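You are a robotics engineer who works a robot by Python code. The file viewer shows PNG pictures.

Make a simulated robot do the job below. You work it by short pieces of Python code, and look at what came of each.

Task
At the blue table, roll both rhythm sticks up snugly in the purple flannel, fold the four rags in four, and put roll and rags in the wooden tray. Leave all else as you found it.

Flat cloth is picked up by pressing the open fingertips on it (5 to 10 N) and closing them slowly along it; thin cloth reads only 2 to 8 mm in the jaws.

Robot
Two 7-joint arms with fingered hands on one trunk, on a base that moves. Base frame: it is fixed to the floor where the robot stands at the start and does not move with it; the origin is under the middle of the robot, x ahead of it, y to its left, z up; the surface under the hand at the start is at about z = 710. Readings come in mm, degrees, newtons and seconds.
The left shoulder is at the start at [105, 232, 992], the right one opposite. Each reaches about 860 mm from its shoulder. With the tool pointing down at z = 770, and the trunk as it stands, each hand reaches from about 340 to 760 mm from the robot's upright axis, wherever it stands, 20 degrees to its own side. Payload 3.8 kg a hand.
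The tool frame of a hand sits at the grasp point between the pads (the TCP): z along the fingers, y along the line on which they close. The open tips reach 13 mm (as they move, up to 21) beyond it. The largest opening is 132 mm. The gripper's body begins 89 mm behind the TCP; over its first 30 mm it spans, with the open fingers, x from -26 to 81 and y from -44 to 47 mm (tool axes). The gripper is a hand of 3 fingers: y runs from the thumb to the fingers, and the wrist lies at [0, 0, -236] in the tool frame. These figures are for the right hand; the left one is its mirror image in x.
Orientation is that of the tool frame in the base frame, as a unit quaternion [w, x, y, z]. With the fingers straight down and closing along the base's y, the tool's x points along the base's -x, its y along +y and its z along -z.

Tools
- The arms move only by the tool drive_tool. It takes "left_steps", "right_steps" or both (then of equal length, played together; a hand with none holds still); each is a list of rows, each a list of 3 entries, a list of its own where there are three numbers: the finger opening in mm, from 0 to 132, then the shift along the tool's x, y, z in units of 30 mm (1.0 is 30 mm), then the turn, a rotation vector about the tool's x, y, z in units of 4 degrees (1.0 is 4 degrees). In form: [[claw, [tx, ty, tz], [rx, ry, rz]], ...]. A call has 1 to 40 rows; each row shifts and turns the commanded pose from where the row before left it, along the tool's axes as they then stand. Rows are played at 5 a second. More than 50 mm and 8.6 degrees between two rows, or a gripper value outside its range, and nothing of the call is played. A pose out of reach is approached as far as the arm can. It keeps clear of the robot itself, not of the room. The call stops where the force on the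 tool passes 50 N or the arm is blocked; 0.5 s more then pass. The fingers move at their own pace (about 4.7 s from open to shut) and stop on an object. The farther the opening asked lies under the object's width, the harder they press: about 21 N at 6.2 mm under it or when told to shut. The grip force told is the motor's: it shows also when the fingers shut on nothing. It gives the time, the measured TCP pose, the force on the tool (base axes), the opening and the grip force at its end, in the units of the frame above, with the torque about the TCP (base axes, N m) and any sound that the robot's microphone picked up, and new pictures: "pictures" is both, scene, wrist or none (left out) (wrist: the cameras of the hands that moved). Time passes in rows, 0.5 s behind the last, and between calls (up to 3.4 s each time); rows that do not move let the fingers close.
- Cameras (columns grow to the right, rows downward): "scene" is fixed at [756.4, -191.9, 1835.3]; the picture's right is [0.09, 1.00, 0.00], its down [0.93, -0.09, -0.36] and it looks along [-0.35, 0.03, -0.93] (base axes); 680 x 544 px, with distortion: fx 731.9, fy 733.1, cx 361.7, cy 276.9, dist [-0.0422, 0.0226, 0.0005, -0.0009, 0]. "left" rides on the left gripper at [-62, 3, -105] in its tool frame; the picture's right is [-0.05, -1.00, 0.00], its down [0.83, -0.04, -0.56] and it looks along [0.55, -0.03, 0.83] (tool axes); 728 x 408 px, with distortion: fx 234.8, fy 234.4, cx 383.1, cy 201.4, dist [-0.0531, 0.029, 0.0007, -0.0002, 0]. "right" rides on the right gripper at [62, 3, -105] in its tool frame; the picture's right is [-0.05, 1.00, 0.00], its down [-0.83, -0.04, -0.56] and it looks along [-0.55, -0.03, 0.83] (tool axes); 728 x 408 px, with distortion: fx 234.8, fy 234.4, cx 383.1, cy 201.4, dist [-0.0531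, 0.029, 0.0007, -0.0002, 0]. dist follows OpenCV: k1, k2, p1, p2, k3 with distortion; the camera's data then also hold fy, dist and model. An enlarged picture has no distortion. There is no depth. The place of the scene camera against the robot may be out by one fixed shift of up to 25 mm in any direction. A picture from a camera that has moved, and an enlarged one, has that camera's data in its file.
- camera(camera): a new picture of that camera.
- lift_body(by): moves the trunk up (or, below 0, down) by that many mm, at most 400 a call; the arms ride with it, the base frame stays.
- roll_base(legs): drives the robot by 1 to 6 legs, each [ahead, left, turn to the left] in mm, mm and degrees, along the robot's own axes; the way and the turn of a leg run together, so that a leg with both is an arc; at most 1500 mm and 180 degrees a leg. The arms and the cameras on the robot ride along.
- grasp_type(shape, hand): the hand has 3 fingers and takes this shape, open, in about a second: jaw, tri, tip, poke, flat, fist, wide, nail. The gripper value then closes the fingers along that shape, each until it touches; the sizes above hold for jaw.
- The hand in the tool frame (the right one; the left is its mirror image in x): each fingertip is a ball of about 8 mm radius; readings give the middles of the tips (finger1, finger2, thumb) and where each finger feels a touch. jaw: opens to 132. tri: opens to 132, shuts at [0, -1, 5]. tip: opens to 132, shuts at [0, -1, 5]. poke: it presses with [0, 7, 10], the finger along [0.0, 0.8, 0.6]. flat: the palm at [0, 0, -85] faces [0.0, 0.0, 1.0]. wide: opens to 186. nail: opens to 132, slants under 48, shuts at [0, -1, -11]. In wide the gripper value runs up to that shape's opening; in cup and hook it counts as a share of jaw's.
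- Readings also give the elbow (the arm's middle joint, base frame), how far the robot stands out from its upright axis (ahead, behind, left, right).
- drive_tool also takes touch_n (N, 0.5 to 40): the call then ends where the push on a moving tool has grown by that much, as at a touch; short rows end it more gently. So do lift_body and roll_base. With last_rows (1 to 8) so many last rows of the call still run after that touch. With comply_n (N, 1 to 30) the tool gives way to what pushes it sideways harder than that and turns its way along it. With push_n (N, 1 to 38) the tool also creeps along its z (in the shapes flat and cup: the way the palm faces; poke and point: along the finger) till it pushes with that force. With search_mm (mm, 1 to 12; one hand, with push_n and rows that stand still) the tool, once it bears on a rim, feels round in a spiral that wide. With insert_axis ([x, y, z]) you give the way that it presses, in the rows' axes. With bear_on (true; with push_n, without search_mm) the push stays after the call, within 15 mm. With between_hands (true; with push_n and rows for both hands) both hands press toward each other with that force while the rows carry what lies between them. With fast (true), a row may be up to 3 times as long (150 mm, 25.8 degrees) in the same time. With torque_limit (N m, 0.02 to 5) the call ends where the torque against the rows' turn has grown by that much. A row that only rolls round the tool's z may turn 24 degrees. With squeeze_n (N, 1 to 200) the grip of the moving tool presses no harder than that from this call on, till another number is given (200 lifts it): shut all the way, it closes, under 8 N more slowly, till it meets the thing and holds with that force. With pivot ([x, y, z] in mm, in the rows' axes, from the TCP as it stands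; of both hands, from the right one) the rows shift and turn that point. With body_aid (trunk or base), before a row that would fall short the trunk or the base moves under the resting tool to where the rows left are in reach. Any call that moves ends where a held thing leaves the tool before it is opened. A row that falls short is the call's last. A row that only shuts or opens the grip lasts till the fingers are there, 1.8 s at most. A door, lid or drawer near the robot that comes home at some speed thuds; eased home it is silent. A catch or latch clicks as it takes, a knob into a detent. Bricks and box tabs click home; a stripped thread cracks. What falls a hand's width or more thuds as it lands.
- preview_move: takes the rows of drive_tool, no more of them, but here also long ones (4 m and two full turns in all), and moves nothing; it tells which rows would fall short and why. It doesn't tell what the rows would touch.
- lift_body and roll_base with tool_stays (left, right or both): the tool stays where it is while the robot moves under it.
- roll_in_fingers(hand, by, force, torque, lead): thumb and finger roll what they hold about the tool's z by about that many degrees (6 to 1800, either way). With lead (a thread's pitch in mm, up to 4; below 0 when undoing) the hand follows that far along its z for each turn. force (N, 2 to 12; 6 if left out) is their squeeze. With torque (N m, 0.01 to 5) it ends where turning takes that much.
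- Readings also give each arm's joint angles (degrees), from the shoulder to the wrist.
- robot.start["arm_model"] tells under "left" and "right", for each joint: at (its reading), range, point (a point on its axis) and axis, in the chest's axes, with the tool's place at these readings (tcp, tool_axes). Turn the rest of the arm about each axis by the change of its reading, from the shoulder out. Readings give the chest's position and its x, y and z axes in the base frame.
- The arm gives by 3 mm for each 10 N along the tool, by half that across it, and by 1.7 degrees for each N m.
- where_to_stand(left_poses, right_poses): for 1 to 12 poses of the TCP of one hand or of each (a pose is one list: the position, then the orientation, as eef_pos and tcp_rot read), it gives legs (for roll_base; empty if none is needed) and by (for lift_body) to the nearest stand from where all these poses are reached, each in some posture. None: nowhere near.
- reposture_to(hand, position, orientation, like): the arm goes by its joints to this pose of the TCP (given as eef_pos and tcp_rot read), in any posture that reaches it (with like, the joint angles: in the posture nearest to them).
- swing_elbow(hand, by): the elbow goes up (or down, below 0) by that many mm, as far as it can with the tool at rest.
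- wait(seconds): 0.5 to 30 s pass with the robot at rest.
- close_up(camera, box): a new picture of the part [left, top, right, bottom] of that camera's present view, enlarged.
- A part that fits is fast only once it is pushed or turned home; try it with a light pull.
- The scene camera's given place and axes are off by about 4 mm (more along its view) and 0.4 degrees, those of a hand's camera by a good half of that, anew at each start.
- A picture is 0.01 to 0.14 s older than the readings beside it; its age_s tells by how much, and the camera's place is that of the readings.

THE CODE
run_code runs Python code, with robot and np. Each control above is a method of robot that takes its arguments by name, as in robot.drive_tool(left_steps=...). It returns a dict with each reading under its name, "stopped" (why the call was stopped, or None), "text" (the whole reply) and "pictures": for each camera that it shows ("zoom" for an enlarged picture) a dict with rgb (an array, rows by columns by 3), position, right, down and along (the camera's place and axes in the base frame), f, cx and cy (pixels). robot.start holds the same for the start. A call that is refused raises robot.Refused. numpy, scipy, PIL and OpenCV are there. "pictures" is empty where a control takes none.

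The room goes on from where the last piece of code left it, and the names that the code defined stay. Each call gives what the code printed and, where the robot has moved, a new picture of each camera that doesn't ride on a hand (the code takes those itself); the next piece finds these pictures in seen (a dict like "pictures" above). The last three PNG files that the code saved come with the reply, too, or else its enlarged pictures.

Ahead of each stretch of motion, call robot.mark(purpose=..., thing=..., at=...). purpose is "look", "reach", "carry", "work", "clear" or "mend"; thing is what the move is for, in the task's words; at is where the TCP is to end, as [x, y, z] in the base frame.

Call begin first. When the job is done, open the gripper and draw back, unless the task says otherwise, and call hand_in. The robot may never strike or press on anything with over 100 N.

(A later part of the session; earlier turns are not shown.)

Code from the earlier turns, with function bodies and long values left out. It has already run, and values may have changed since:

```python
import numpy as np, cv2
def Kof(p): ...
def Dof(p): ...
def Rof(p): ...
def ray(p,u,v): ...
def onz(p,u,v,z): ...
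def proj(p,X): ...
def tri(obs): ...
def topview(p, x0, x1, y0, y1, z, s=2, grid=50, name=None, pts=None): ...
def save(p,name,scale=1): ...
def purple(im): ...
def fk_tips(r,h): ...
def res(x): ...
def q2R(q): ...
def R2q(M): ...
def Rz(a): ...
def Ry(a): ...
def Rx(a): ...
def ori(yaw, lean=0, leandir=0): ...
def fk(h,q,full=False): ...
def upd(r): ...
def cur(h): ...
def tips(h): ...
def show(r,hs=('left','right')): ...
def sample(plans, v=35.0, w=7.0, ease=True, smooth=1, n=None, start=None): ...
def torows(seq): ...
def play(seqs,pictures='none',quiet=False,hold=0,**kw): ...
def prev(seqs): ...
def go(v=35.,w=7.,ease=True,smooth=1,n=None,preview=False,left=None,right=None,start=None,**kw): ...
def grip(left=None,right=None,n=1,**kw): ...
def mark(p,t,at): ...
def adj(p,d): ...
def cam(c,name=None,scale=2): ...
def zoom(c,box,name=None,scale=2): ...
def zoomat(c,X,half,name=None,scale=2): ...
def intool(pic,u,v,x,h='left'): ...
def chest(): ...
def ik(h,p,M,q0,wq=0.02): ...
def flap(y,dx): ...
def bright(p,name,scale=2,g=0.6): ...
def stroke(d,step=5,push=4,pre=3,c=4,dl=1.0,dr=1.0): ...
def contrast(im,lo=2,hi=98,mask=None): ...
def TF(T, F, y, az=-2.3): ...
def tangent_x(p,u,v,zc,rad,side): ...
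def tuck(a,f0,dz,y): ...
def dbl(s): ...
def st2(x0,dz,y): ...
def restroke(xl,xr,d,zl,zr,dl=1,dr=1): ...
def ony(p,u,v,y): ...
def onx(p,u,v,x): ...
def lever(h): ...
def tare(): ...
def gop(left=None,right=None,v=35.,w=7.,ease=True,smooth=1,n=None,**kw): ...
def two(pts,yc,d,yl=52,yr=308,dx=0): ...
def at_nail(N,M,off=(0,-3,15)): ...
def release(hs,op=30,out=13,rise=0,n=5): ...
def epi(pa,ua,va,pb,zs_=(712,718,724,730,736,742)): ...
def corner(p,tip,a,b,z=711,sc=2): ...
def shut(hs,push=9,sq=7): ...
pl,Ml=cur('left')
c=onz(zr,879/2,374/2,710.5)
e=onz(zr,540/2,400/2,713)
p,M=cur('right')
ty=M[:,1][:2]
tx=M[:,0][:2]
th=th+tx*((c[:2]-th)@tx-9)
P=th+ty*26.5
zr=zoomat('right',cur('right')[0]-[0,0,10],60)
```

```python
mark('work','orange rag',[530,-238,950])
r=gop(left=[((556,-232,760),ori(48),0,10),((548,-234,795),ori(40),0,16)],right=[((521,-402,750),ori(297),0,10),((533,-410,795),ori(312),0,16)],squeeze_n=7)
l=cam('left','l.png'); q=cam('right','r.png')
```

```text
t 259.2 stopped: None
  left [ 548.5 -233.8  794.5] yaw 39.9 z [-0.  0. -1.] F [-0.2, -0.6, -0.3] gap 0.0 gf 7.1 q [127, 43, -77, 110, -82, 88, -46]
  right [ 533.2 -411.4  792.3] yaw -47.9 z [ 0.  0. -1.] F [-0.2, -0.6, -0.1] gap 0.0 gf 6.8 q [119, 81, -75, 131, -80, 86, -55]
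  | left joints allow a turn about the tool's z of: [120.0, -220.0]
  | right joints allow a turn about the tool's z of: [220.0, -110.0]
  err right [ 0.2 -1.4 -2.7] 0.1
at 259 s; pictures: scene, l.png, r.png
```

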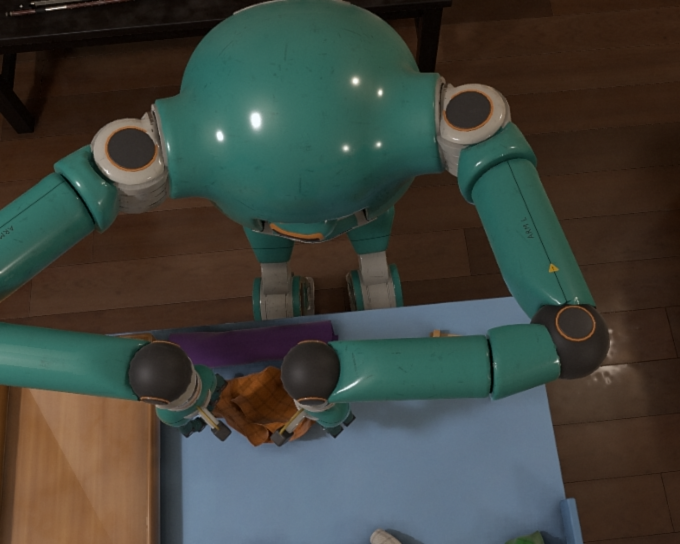

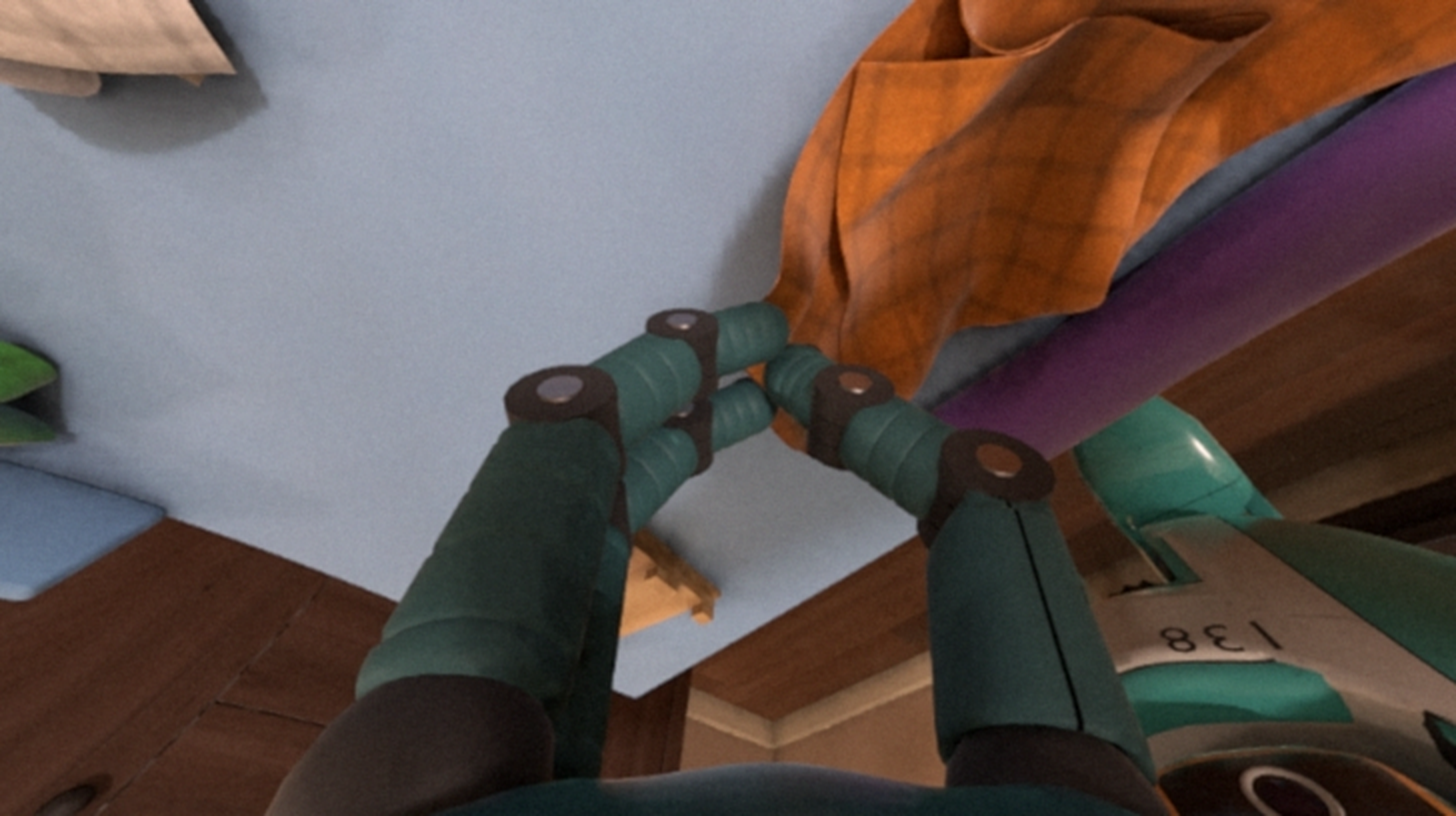

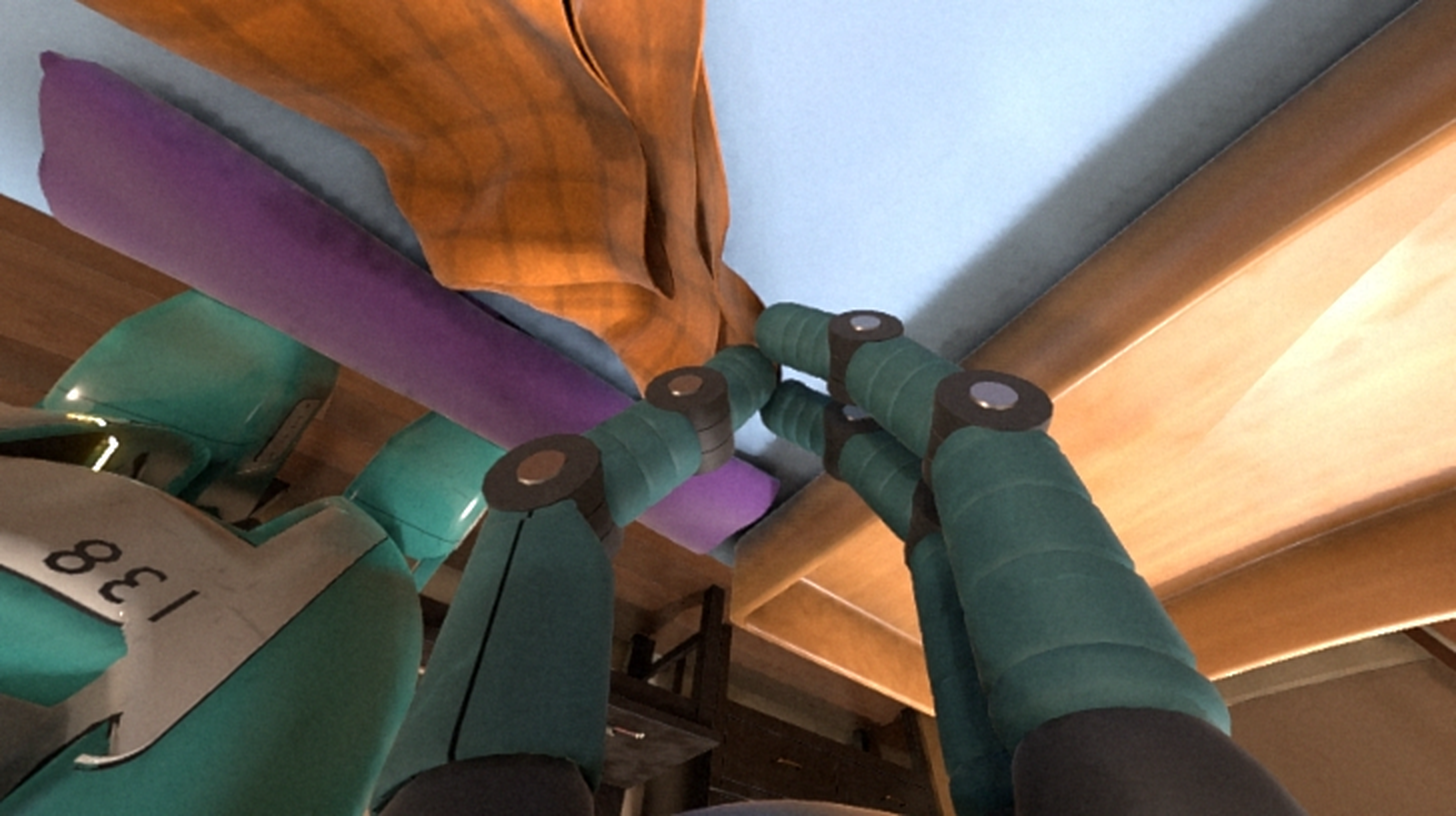

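```python
r=gop(left=[((565,-236,860),ori(30,4,270),0,22),((545,-236,955),ori(18,7,270),0,22)],right=[((560,-419,860),ori(328,4,90),0,22),((545,-420,955),ori(342,7,90),0,22)],squeeze_n=7)
l=cam('left','l.png'); q=cam('right','r.png'); zs=zoomat('scene',(540,-328,850),190); bright(zs,'s.png',2,0.7)
```

```text
t 261.7 stopped: None
  left [ 545.2 -236.9  955.9] yaw 17.7 z [-0.   -0.12 -0.99] F [0.1, -0.8, -0.1] gap 0.0 gf 7.0 q [138, 48, -64, 103, -67, 97, -71]
  right [ 544.3 -418.9  954.2] yaw -17.7 z [-0.    0.12 -0.99] F [-0.1, -0.6, 0.0] gap 0.0 gf 7.2 q [132, 85, -62, 118, -59, 100, -93]
  | left joints allow a turn about the tool's z of: [100.0, -260.0]
  | right joints allow a turn about the tool's z of: [270.0, -80.0]
  err right [-0.7  1.1 -0.8] 0.3
at 262 s; pictures: scene, l.png, r.png, s.png
```

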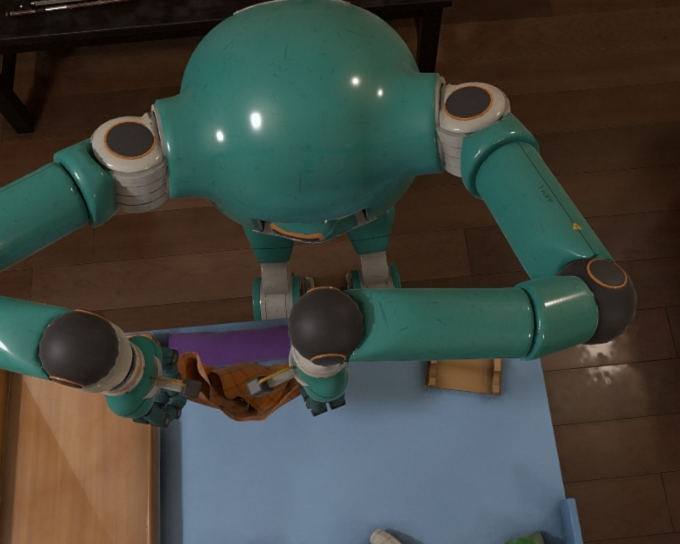

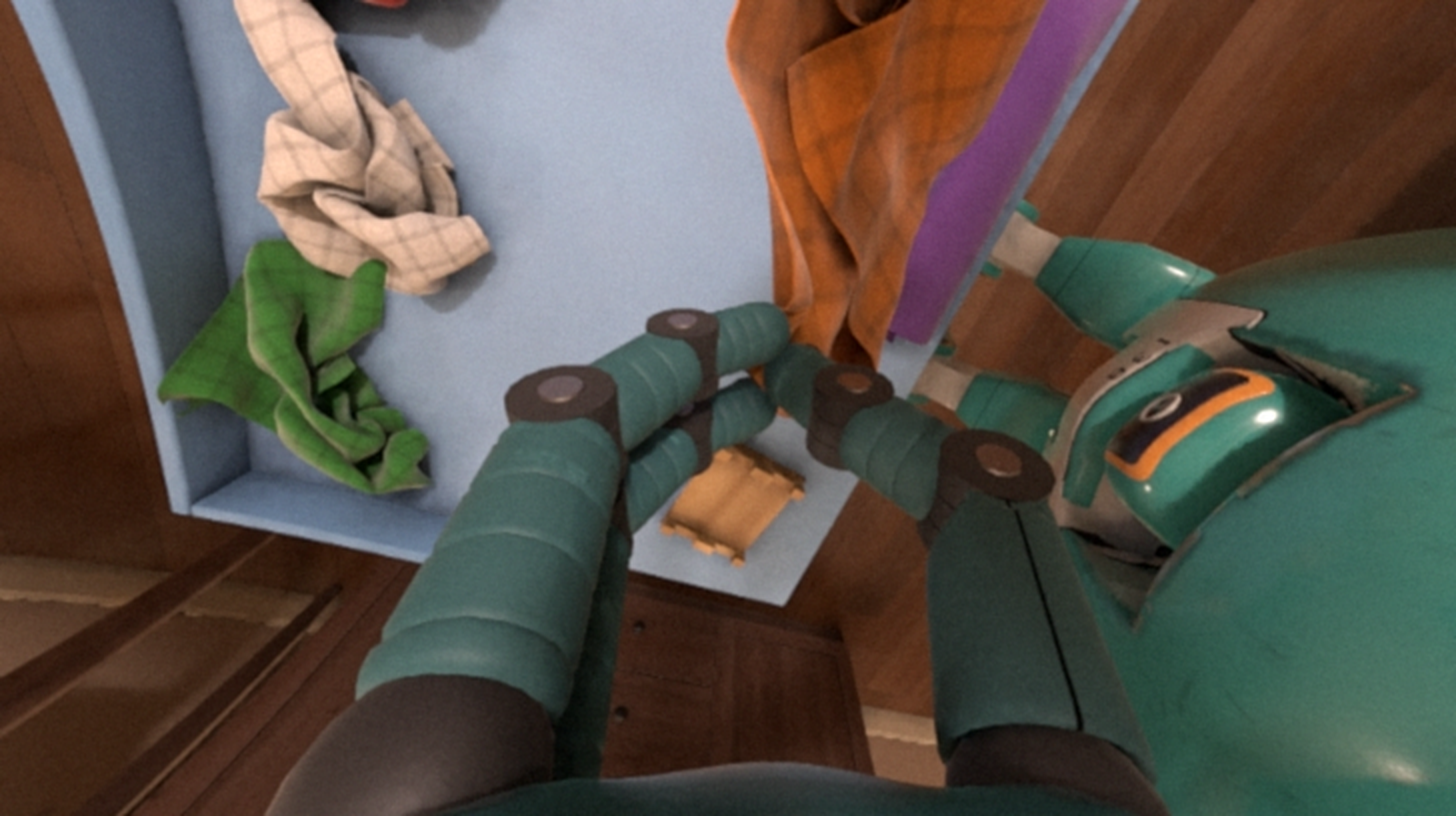

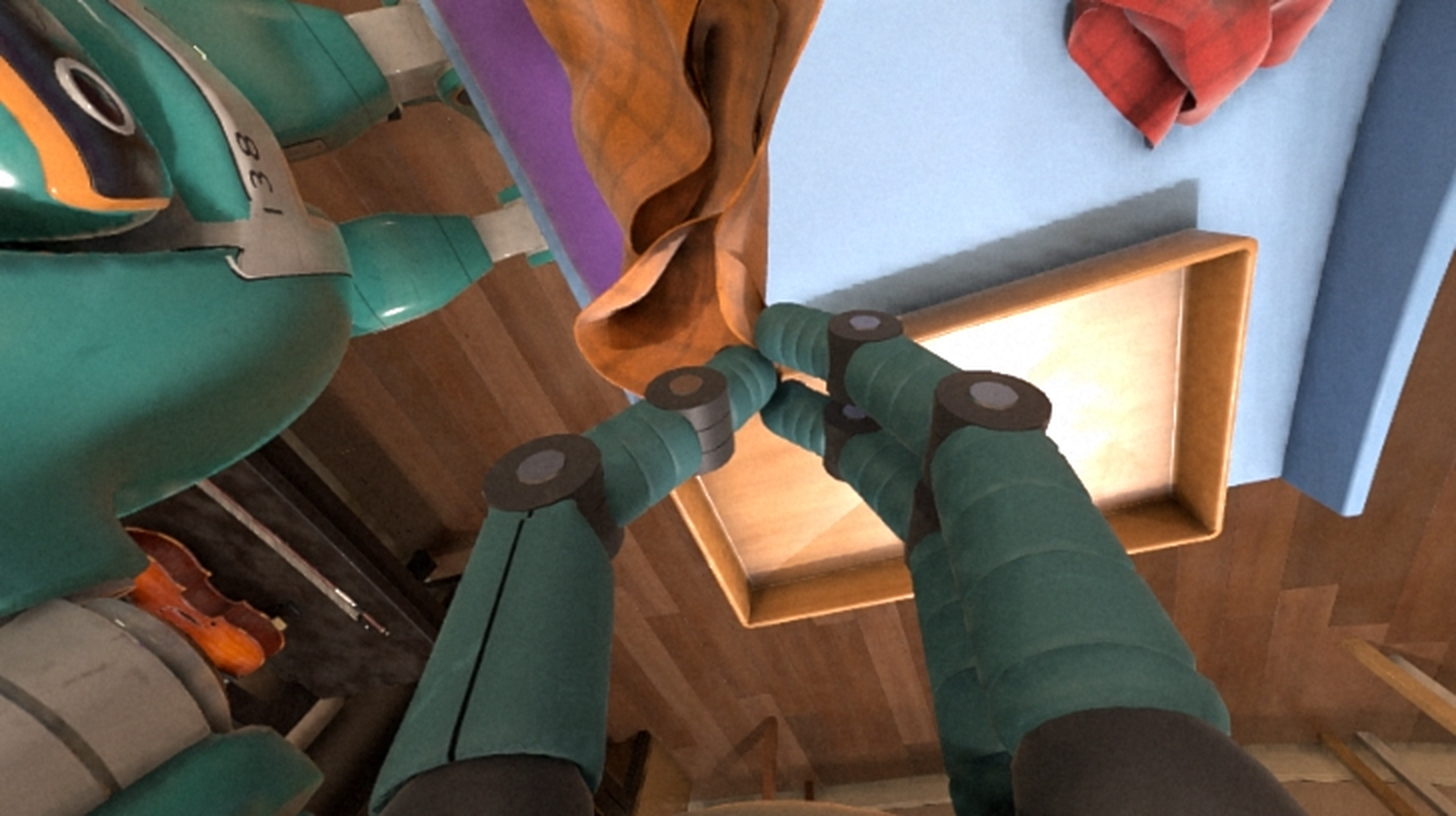

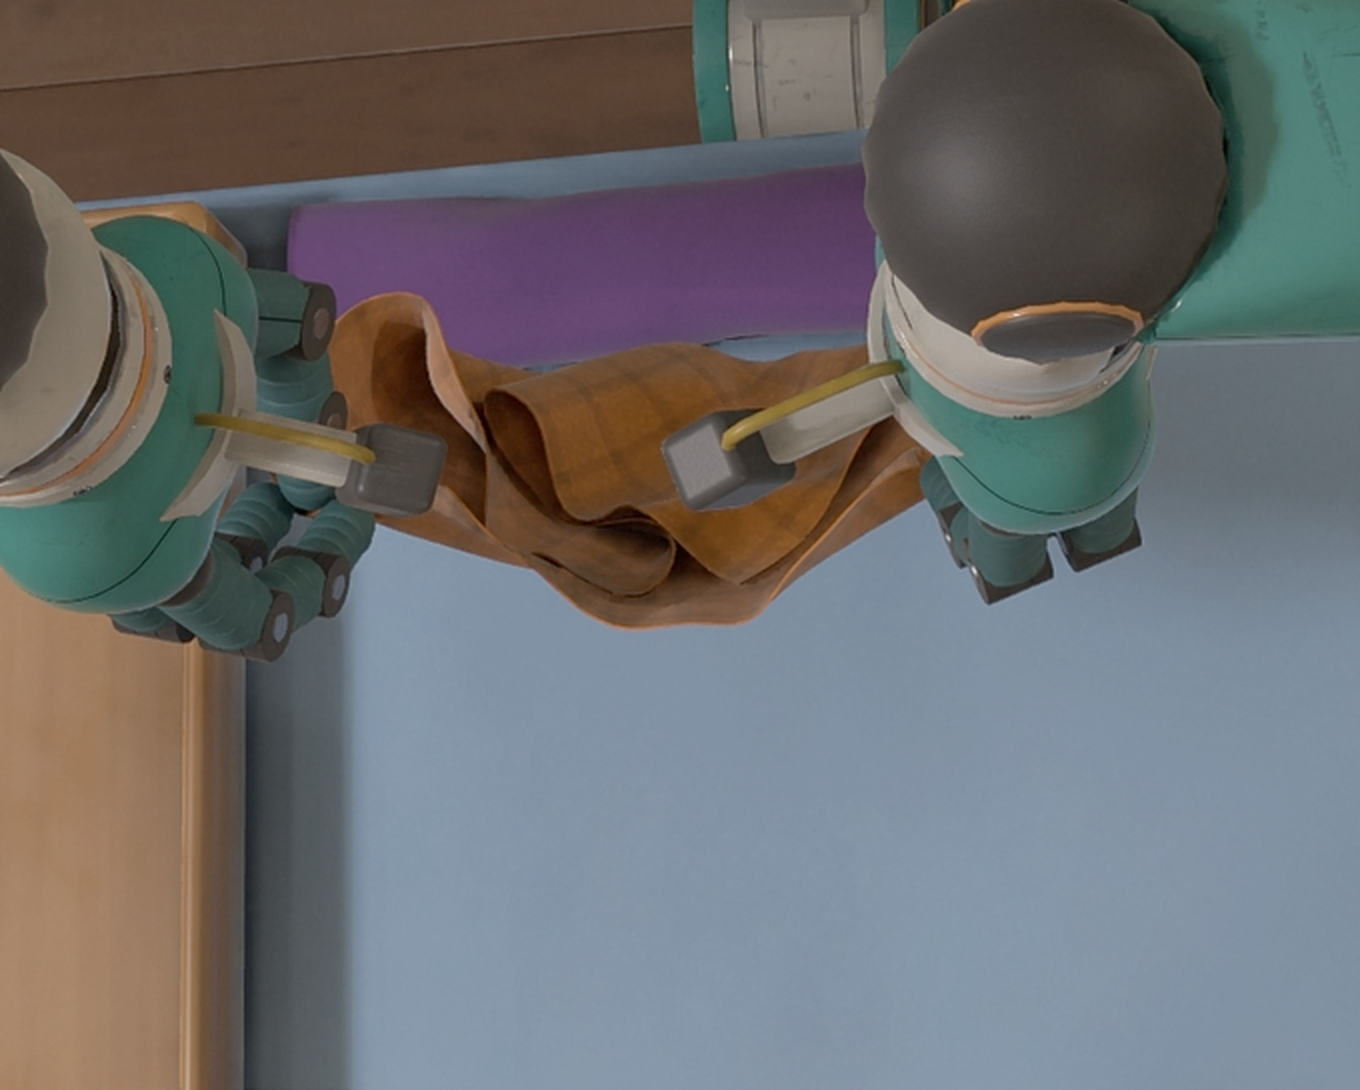

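```python
pl,Ml=cur('left'); pr,Mr=cur('right')
r=gop(left=[(pl+[0,11,0],Ml,0,2.2)],right=[(pr+[0,-11,0],Mr,0,2.2)],squeeze_n=7,touch_n=1.5,ease=False)
l=cam('left','l.png'); q=cam('right','r.png'); zs=zoomat('scene',(540,-328,850),190); bright(zs,'s.png',2,0.7)
```

```text
t 263.3 stopped: None
  left [ 545.3 -226.2  955.3] yaw 17.7 z [-0.   -0.12 -0.99] F [0.1, -0.9, -0.3] gap 0.0 gf 6.4 q [138, 50, -63, 104, -66, 98, -72]
  right [ 544.7 -430.   954.1] yaw -17.7 z [-0.    0.12 -0.99] F [-0.3, -0.5, -0.1] gap 0.0 gf 6.9 q [132, 87, -64, 117, -59, 100, -95]
  | left joints allow a turn about the tool's z of: [100.0, -260.0]
  | right joints allow a turn about the tool's z of: [270.0, -80.0]
at 265 s; pictures: scene, l.png, r.png, s.png
```

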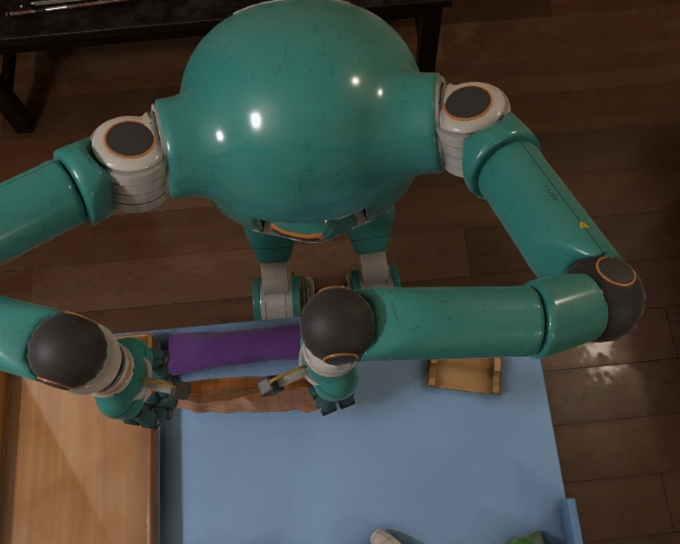

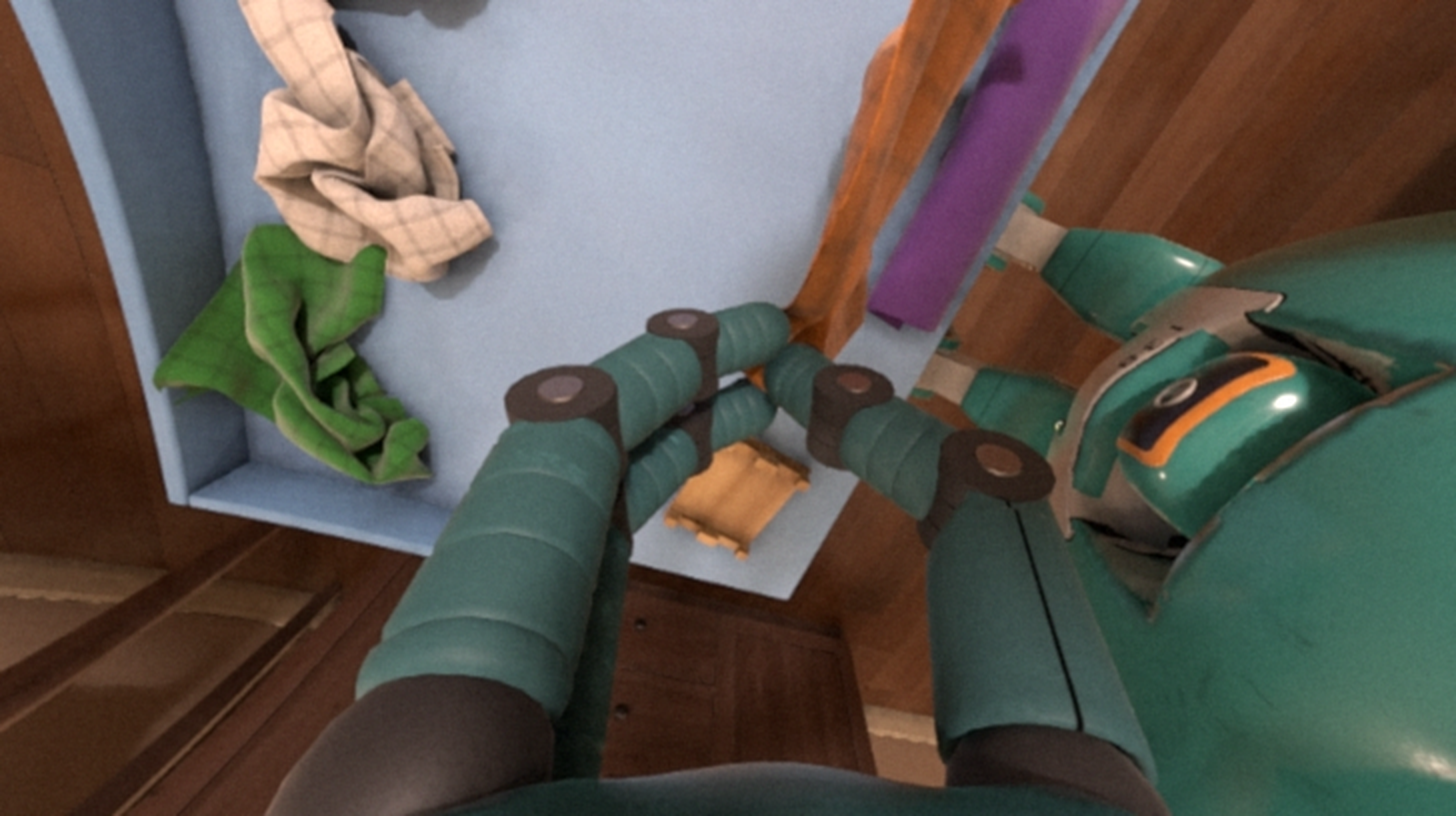

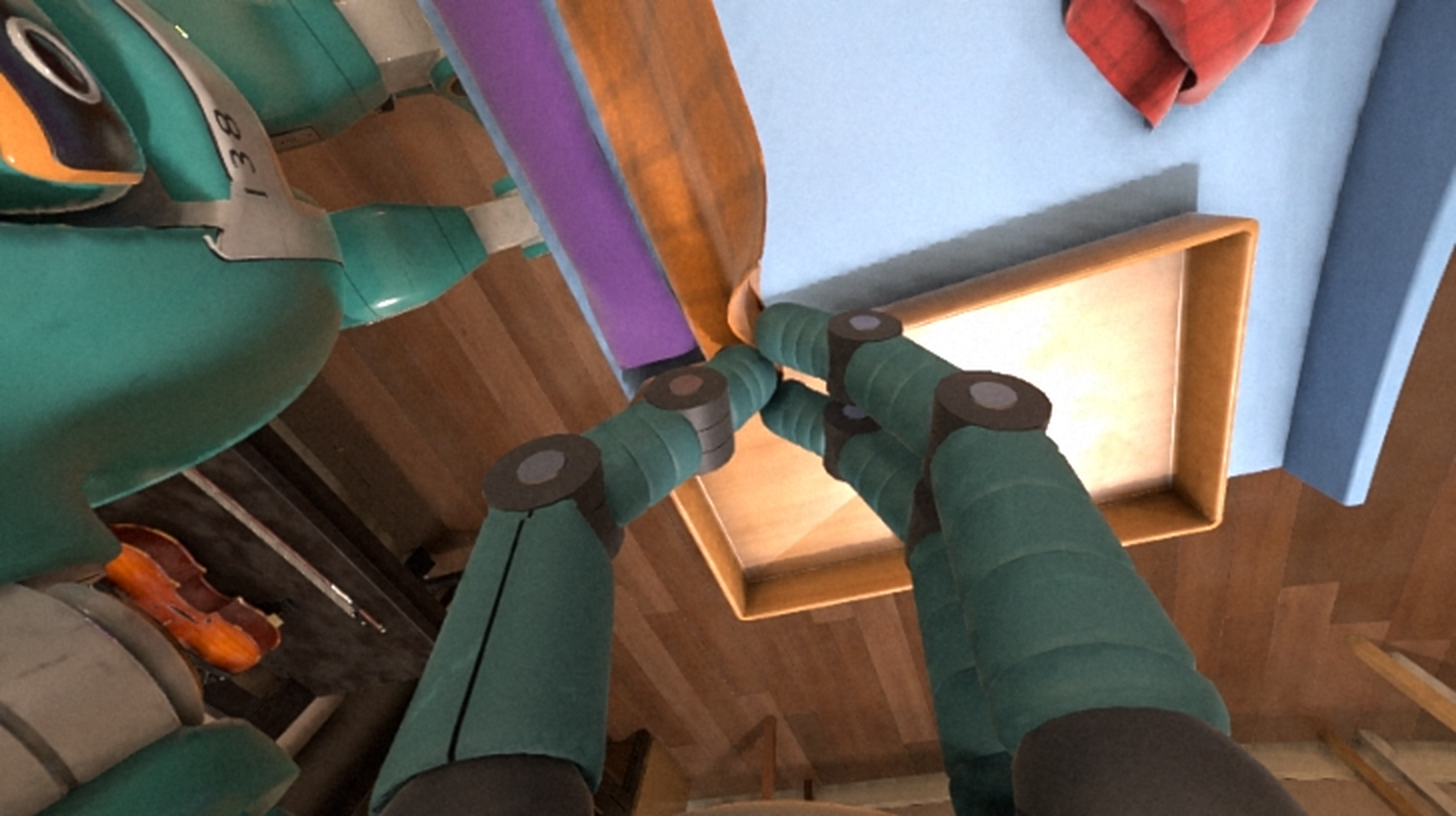

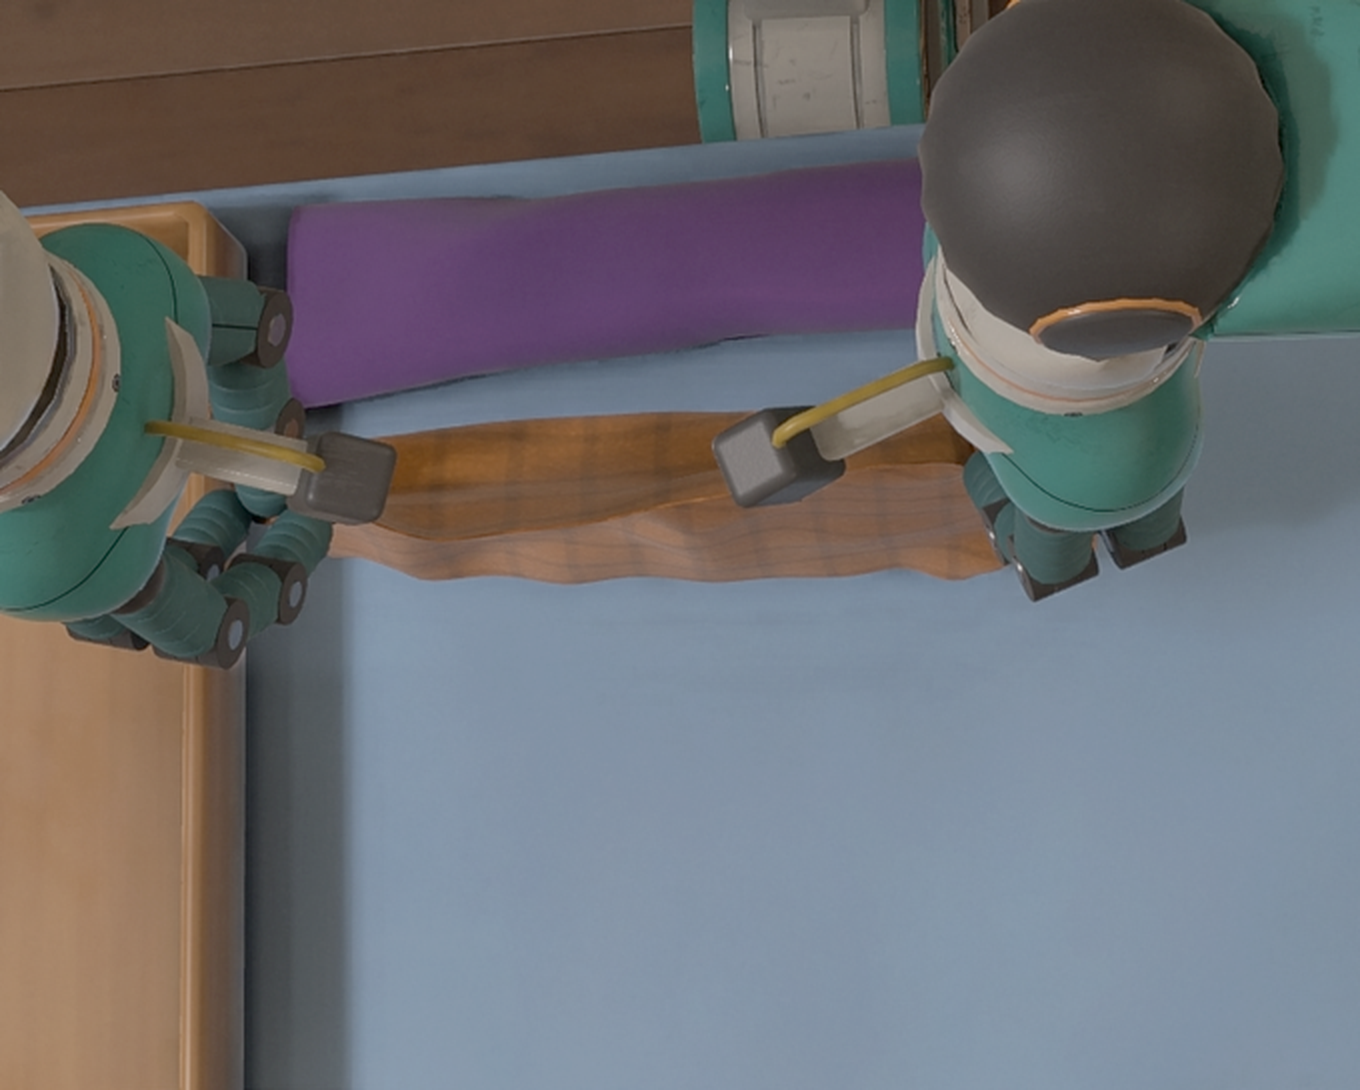

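```python
for x in (515,525,535): print(onx(zs,700/2,580/2,x).round(0))
def two(pts,yc,d,yl=18,yr=342,ln=7,dx=0):
    L=[((x-dx/2,yc+d/2,z),ori(yl,ln,270),0,v) for x,z,v in pts]; R_=[((x+dx/2,yc-d/2,z),ori(yr,ln,90),0,v) for x,z,v in pts]
    return dict(left=L,right=R_)
mark('work','orange rag',[622,-226,808])
a=two([(492,948,16),(496,930,12),(622,808,17)],-328,204)
r=gop(**a,squeeze_n=7)
l=cam('left','l.png'); q=cam('right','r.png'); zs=zoomat('scene',(560,-328,730),180); bright(zs,'s.png',2,0.7)
```

```text
[ 515. -348.  674.]
[ 525. -341.  724.]
[ 535. -335.  774.]
t 269.2 stopped: None
  left [ 622.8 -224.5  808. ] yaw 17.8 z [-0.   -0.12 -0.99] F [0.1, -1.2, -0.2] gap 0.0 gf 8.1 q [123, 47, -72, 99, -82, 86, -83]
  right [ 622.6 -430.3  807.5] yaw -18.2 z [ 0.    0.12 -0.99] F [-0.2, -0.3, 0.3] gap 0.0 gf 6.8 q [117, 81, -73, 112, -77, 84, -104]
  | left joints allow a turn about the tool's z of: [90.0, -260.0]
  | right joints allow a turn about the tool's z of: [280.0, -70.0]
  err left [0.8 1.5 0. ] 0.2
at 269 s; pictures: scene, l.png, r.png, s.png
```

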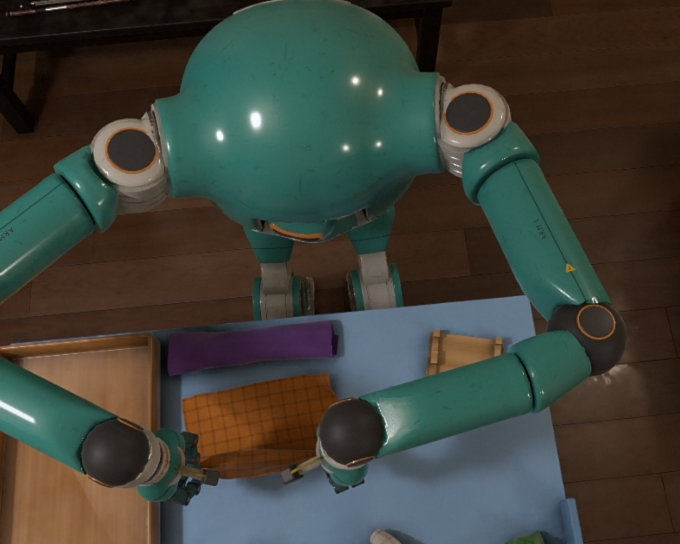

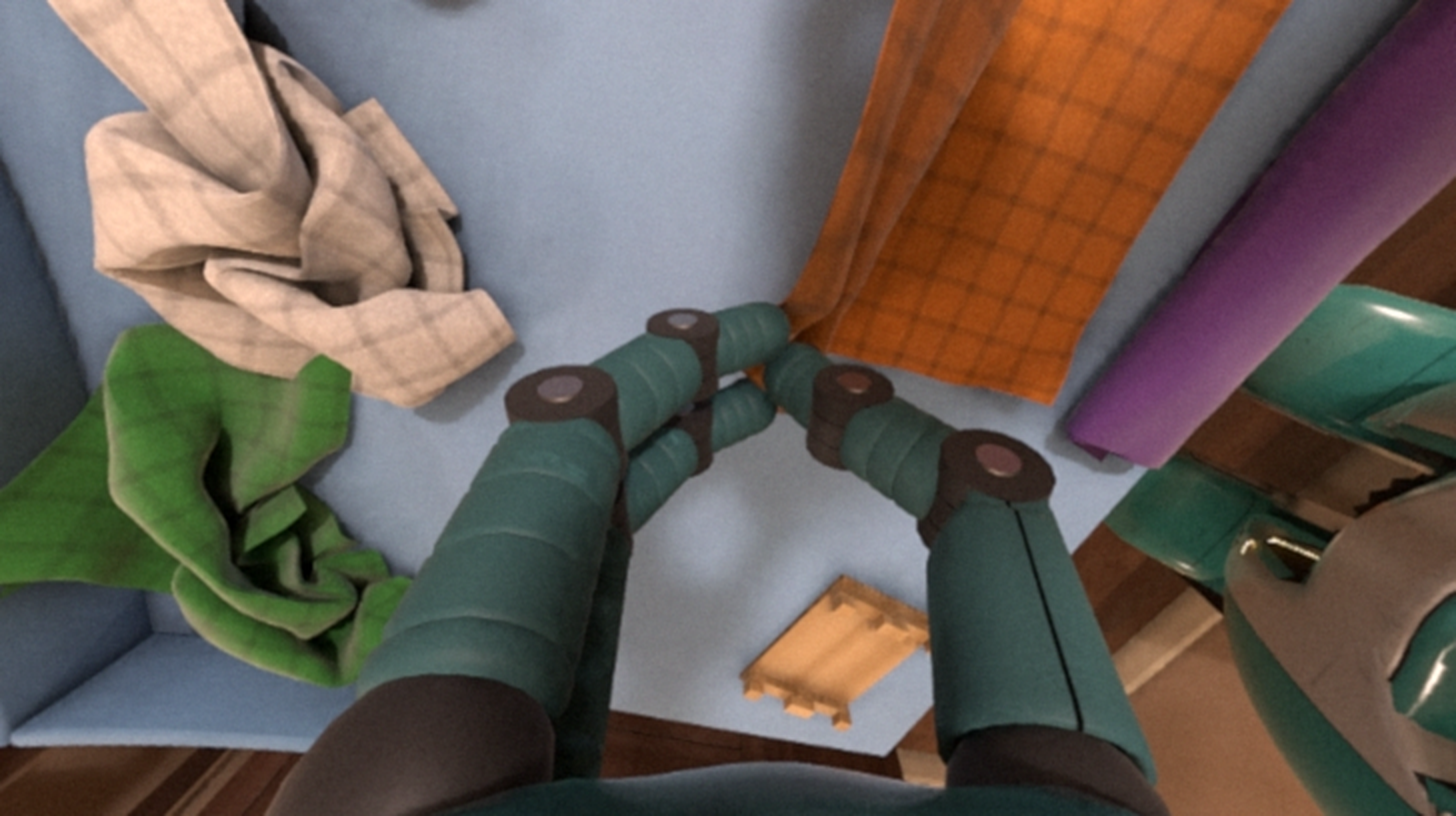

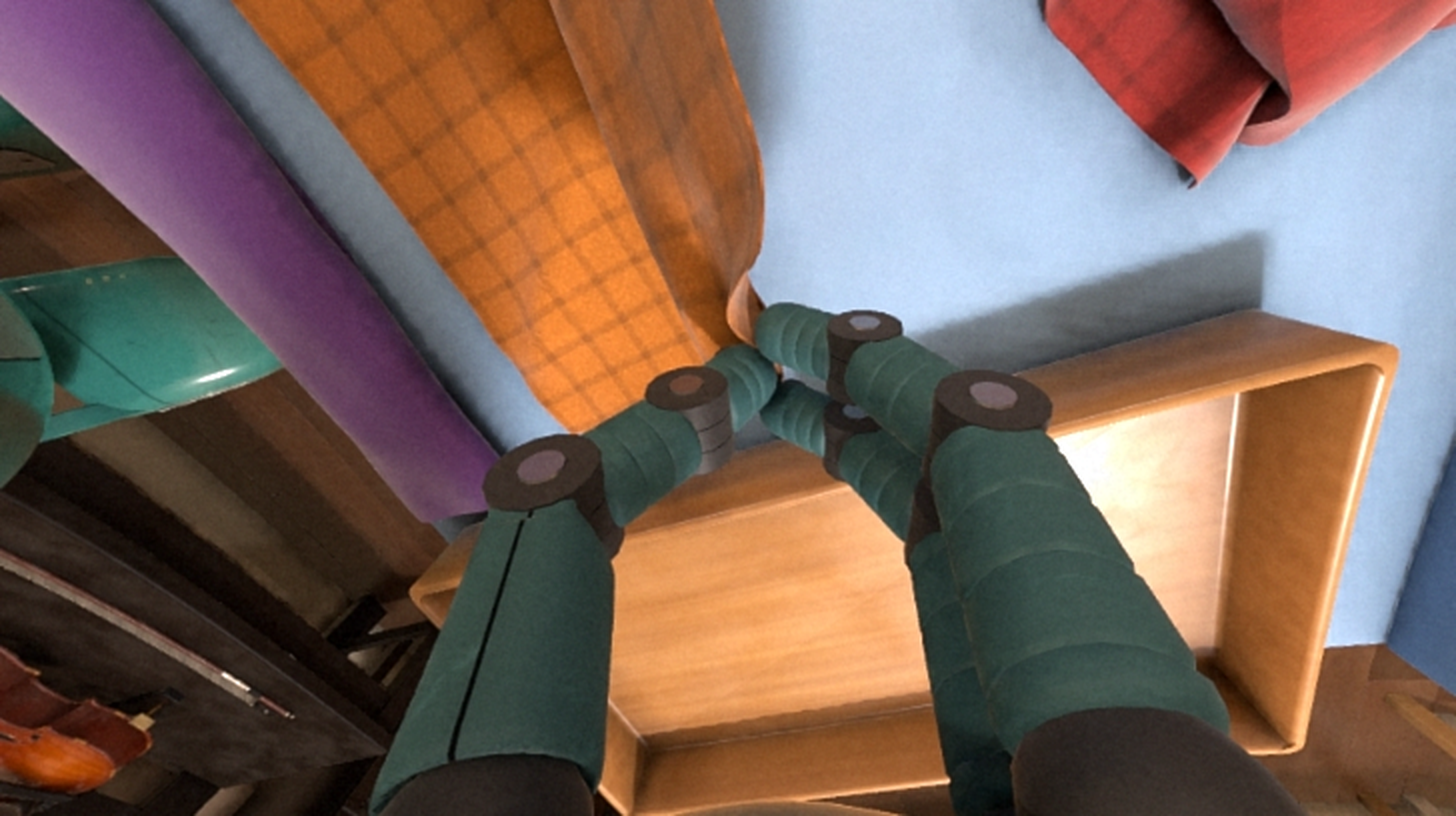

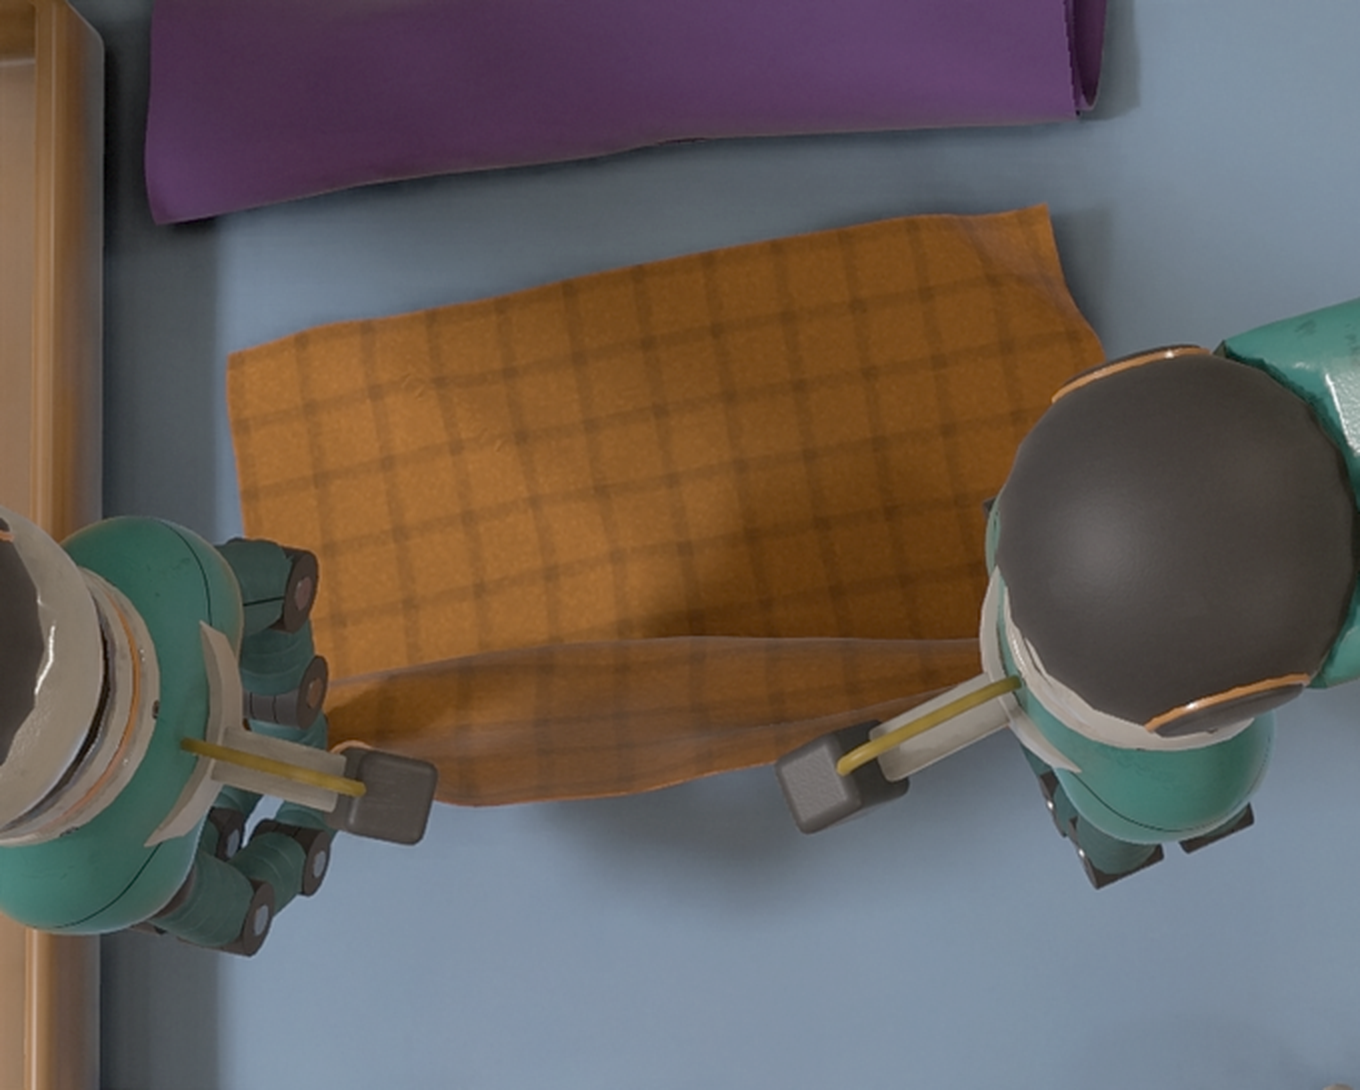

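```python
cl=onz(zs,1047/2,205/2,711); cr=onz(zs,228/2,355/2,711); print(cl,cr,onz(l,1052/2,404/2,711),np.linalg.norm(cl-cr))
u=(cl-cr)[:2]; u/=np.linalg.norm(u); n=np.array([u[1],-u[0]]); print(u,n,onz(zs,245/2,530/2,711)-cr)
OL=np.array([-0.5,-4]); OR=np.array([8,-11])
TL=cl[:2]+OL+n*(18+8)-u*18; TR=cr[:2]+OR+n*(34+8)+u*16
print(TL,TR,np.linalg.norm(TL-TR))
```

```text
[ 473.44014131 -224.69671667  711.        ] [ 491.83179994 -453.25815071  711.        ] [ 457.43898506 -222.42698177  711.        ] 229.300201129116
[-0.08020777  0.99677817] [0.99677817 0.08020777] [48.5347304   3.84127383  0.        ]
[ 500.30011357 -244.55332155] [ 540.41315855 -444.94097355] 204.36307752096133
at 269 s; pictures: none, as the robot has not moved
```

```python
def arc(h,T,yaws,ln,ld,zend=733):
    p,_=cur(h); T=np.array(T); out=[]
    for f,g,v,yw in zip((0.42,0.75,0.94,1.0),(0.93,0.62,0.25,0),(15,15,12,8),yaws):
        xy=p[:2]+(T-p[:2])*np.array([f,min(1,f*1.2)]); out.append(((xy[0],xy[1],zend+(p[2]-zend)*g),ori(yw,ln,ld),0,v))
    return out
mark('work','orange rag',[TL[0],TL[1],733])
TL2=TL+[0,1.0]; TR2=TR+[-4,1.5]
r=gop(left=arc('left',TL2,(12,6,2,0),7,270),right=arc('right',TR2,(352,360,366,368),7,90),squeeze_n=7)
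l=cam('left','l.png'); q=cam('right','r.png'); zs=zoomat('scene',(545,-335,720),160); bright(zs,'s.png',2,0.7)
```

```text
t 272.7 stopped: None
  left [ 500.5 -244.   732.8] yaw 0.2 z [ 0.   -0.12 -0.99] F [0.1, -1.4, -0.1] gap 0.0 gf 6.6 q [118, 43, -78, 122, -94, 80, -75]
  right [ 535.9 -443.   733.7] yaw 7.9 z [-0.    0.12 -0.99] F [-0.1, 0.2, 0.7] gap 0.0 gf 6.8 q [107, 90, -76, 132, -86, 72, -121]
  | left joints allow a turn about the tool's z of: [90.0, -250.0]
  | right joints allow a turn about the tool's z of: [290.0, -50.0]
at 273 s; pictures: scene, l.png, r.png, s.png
```

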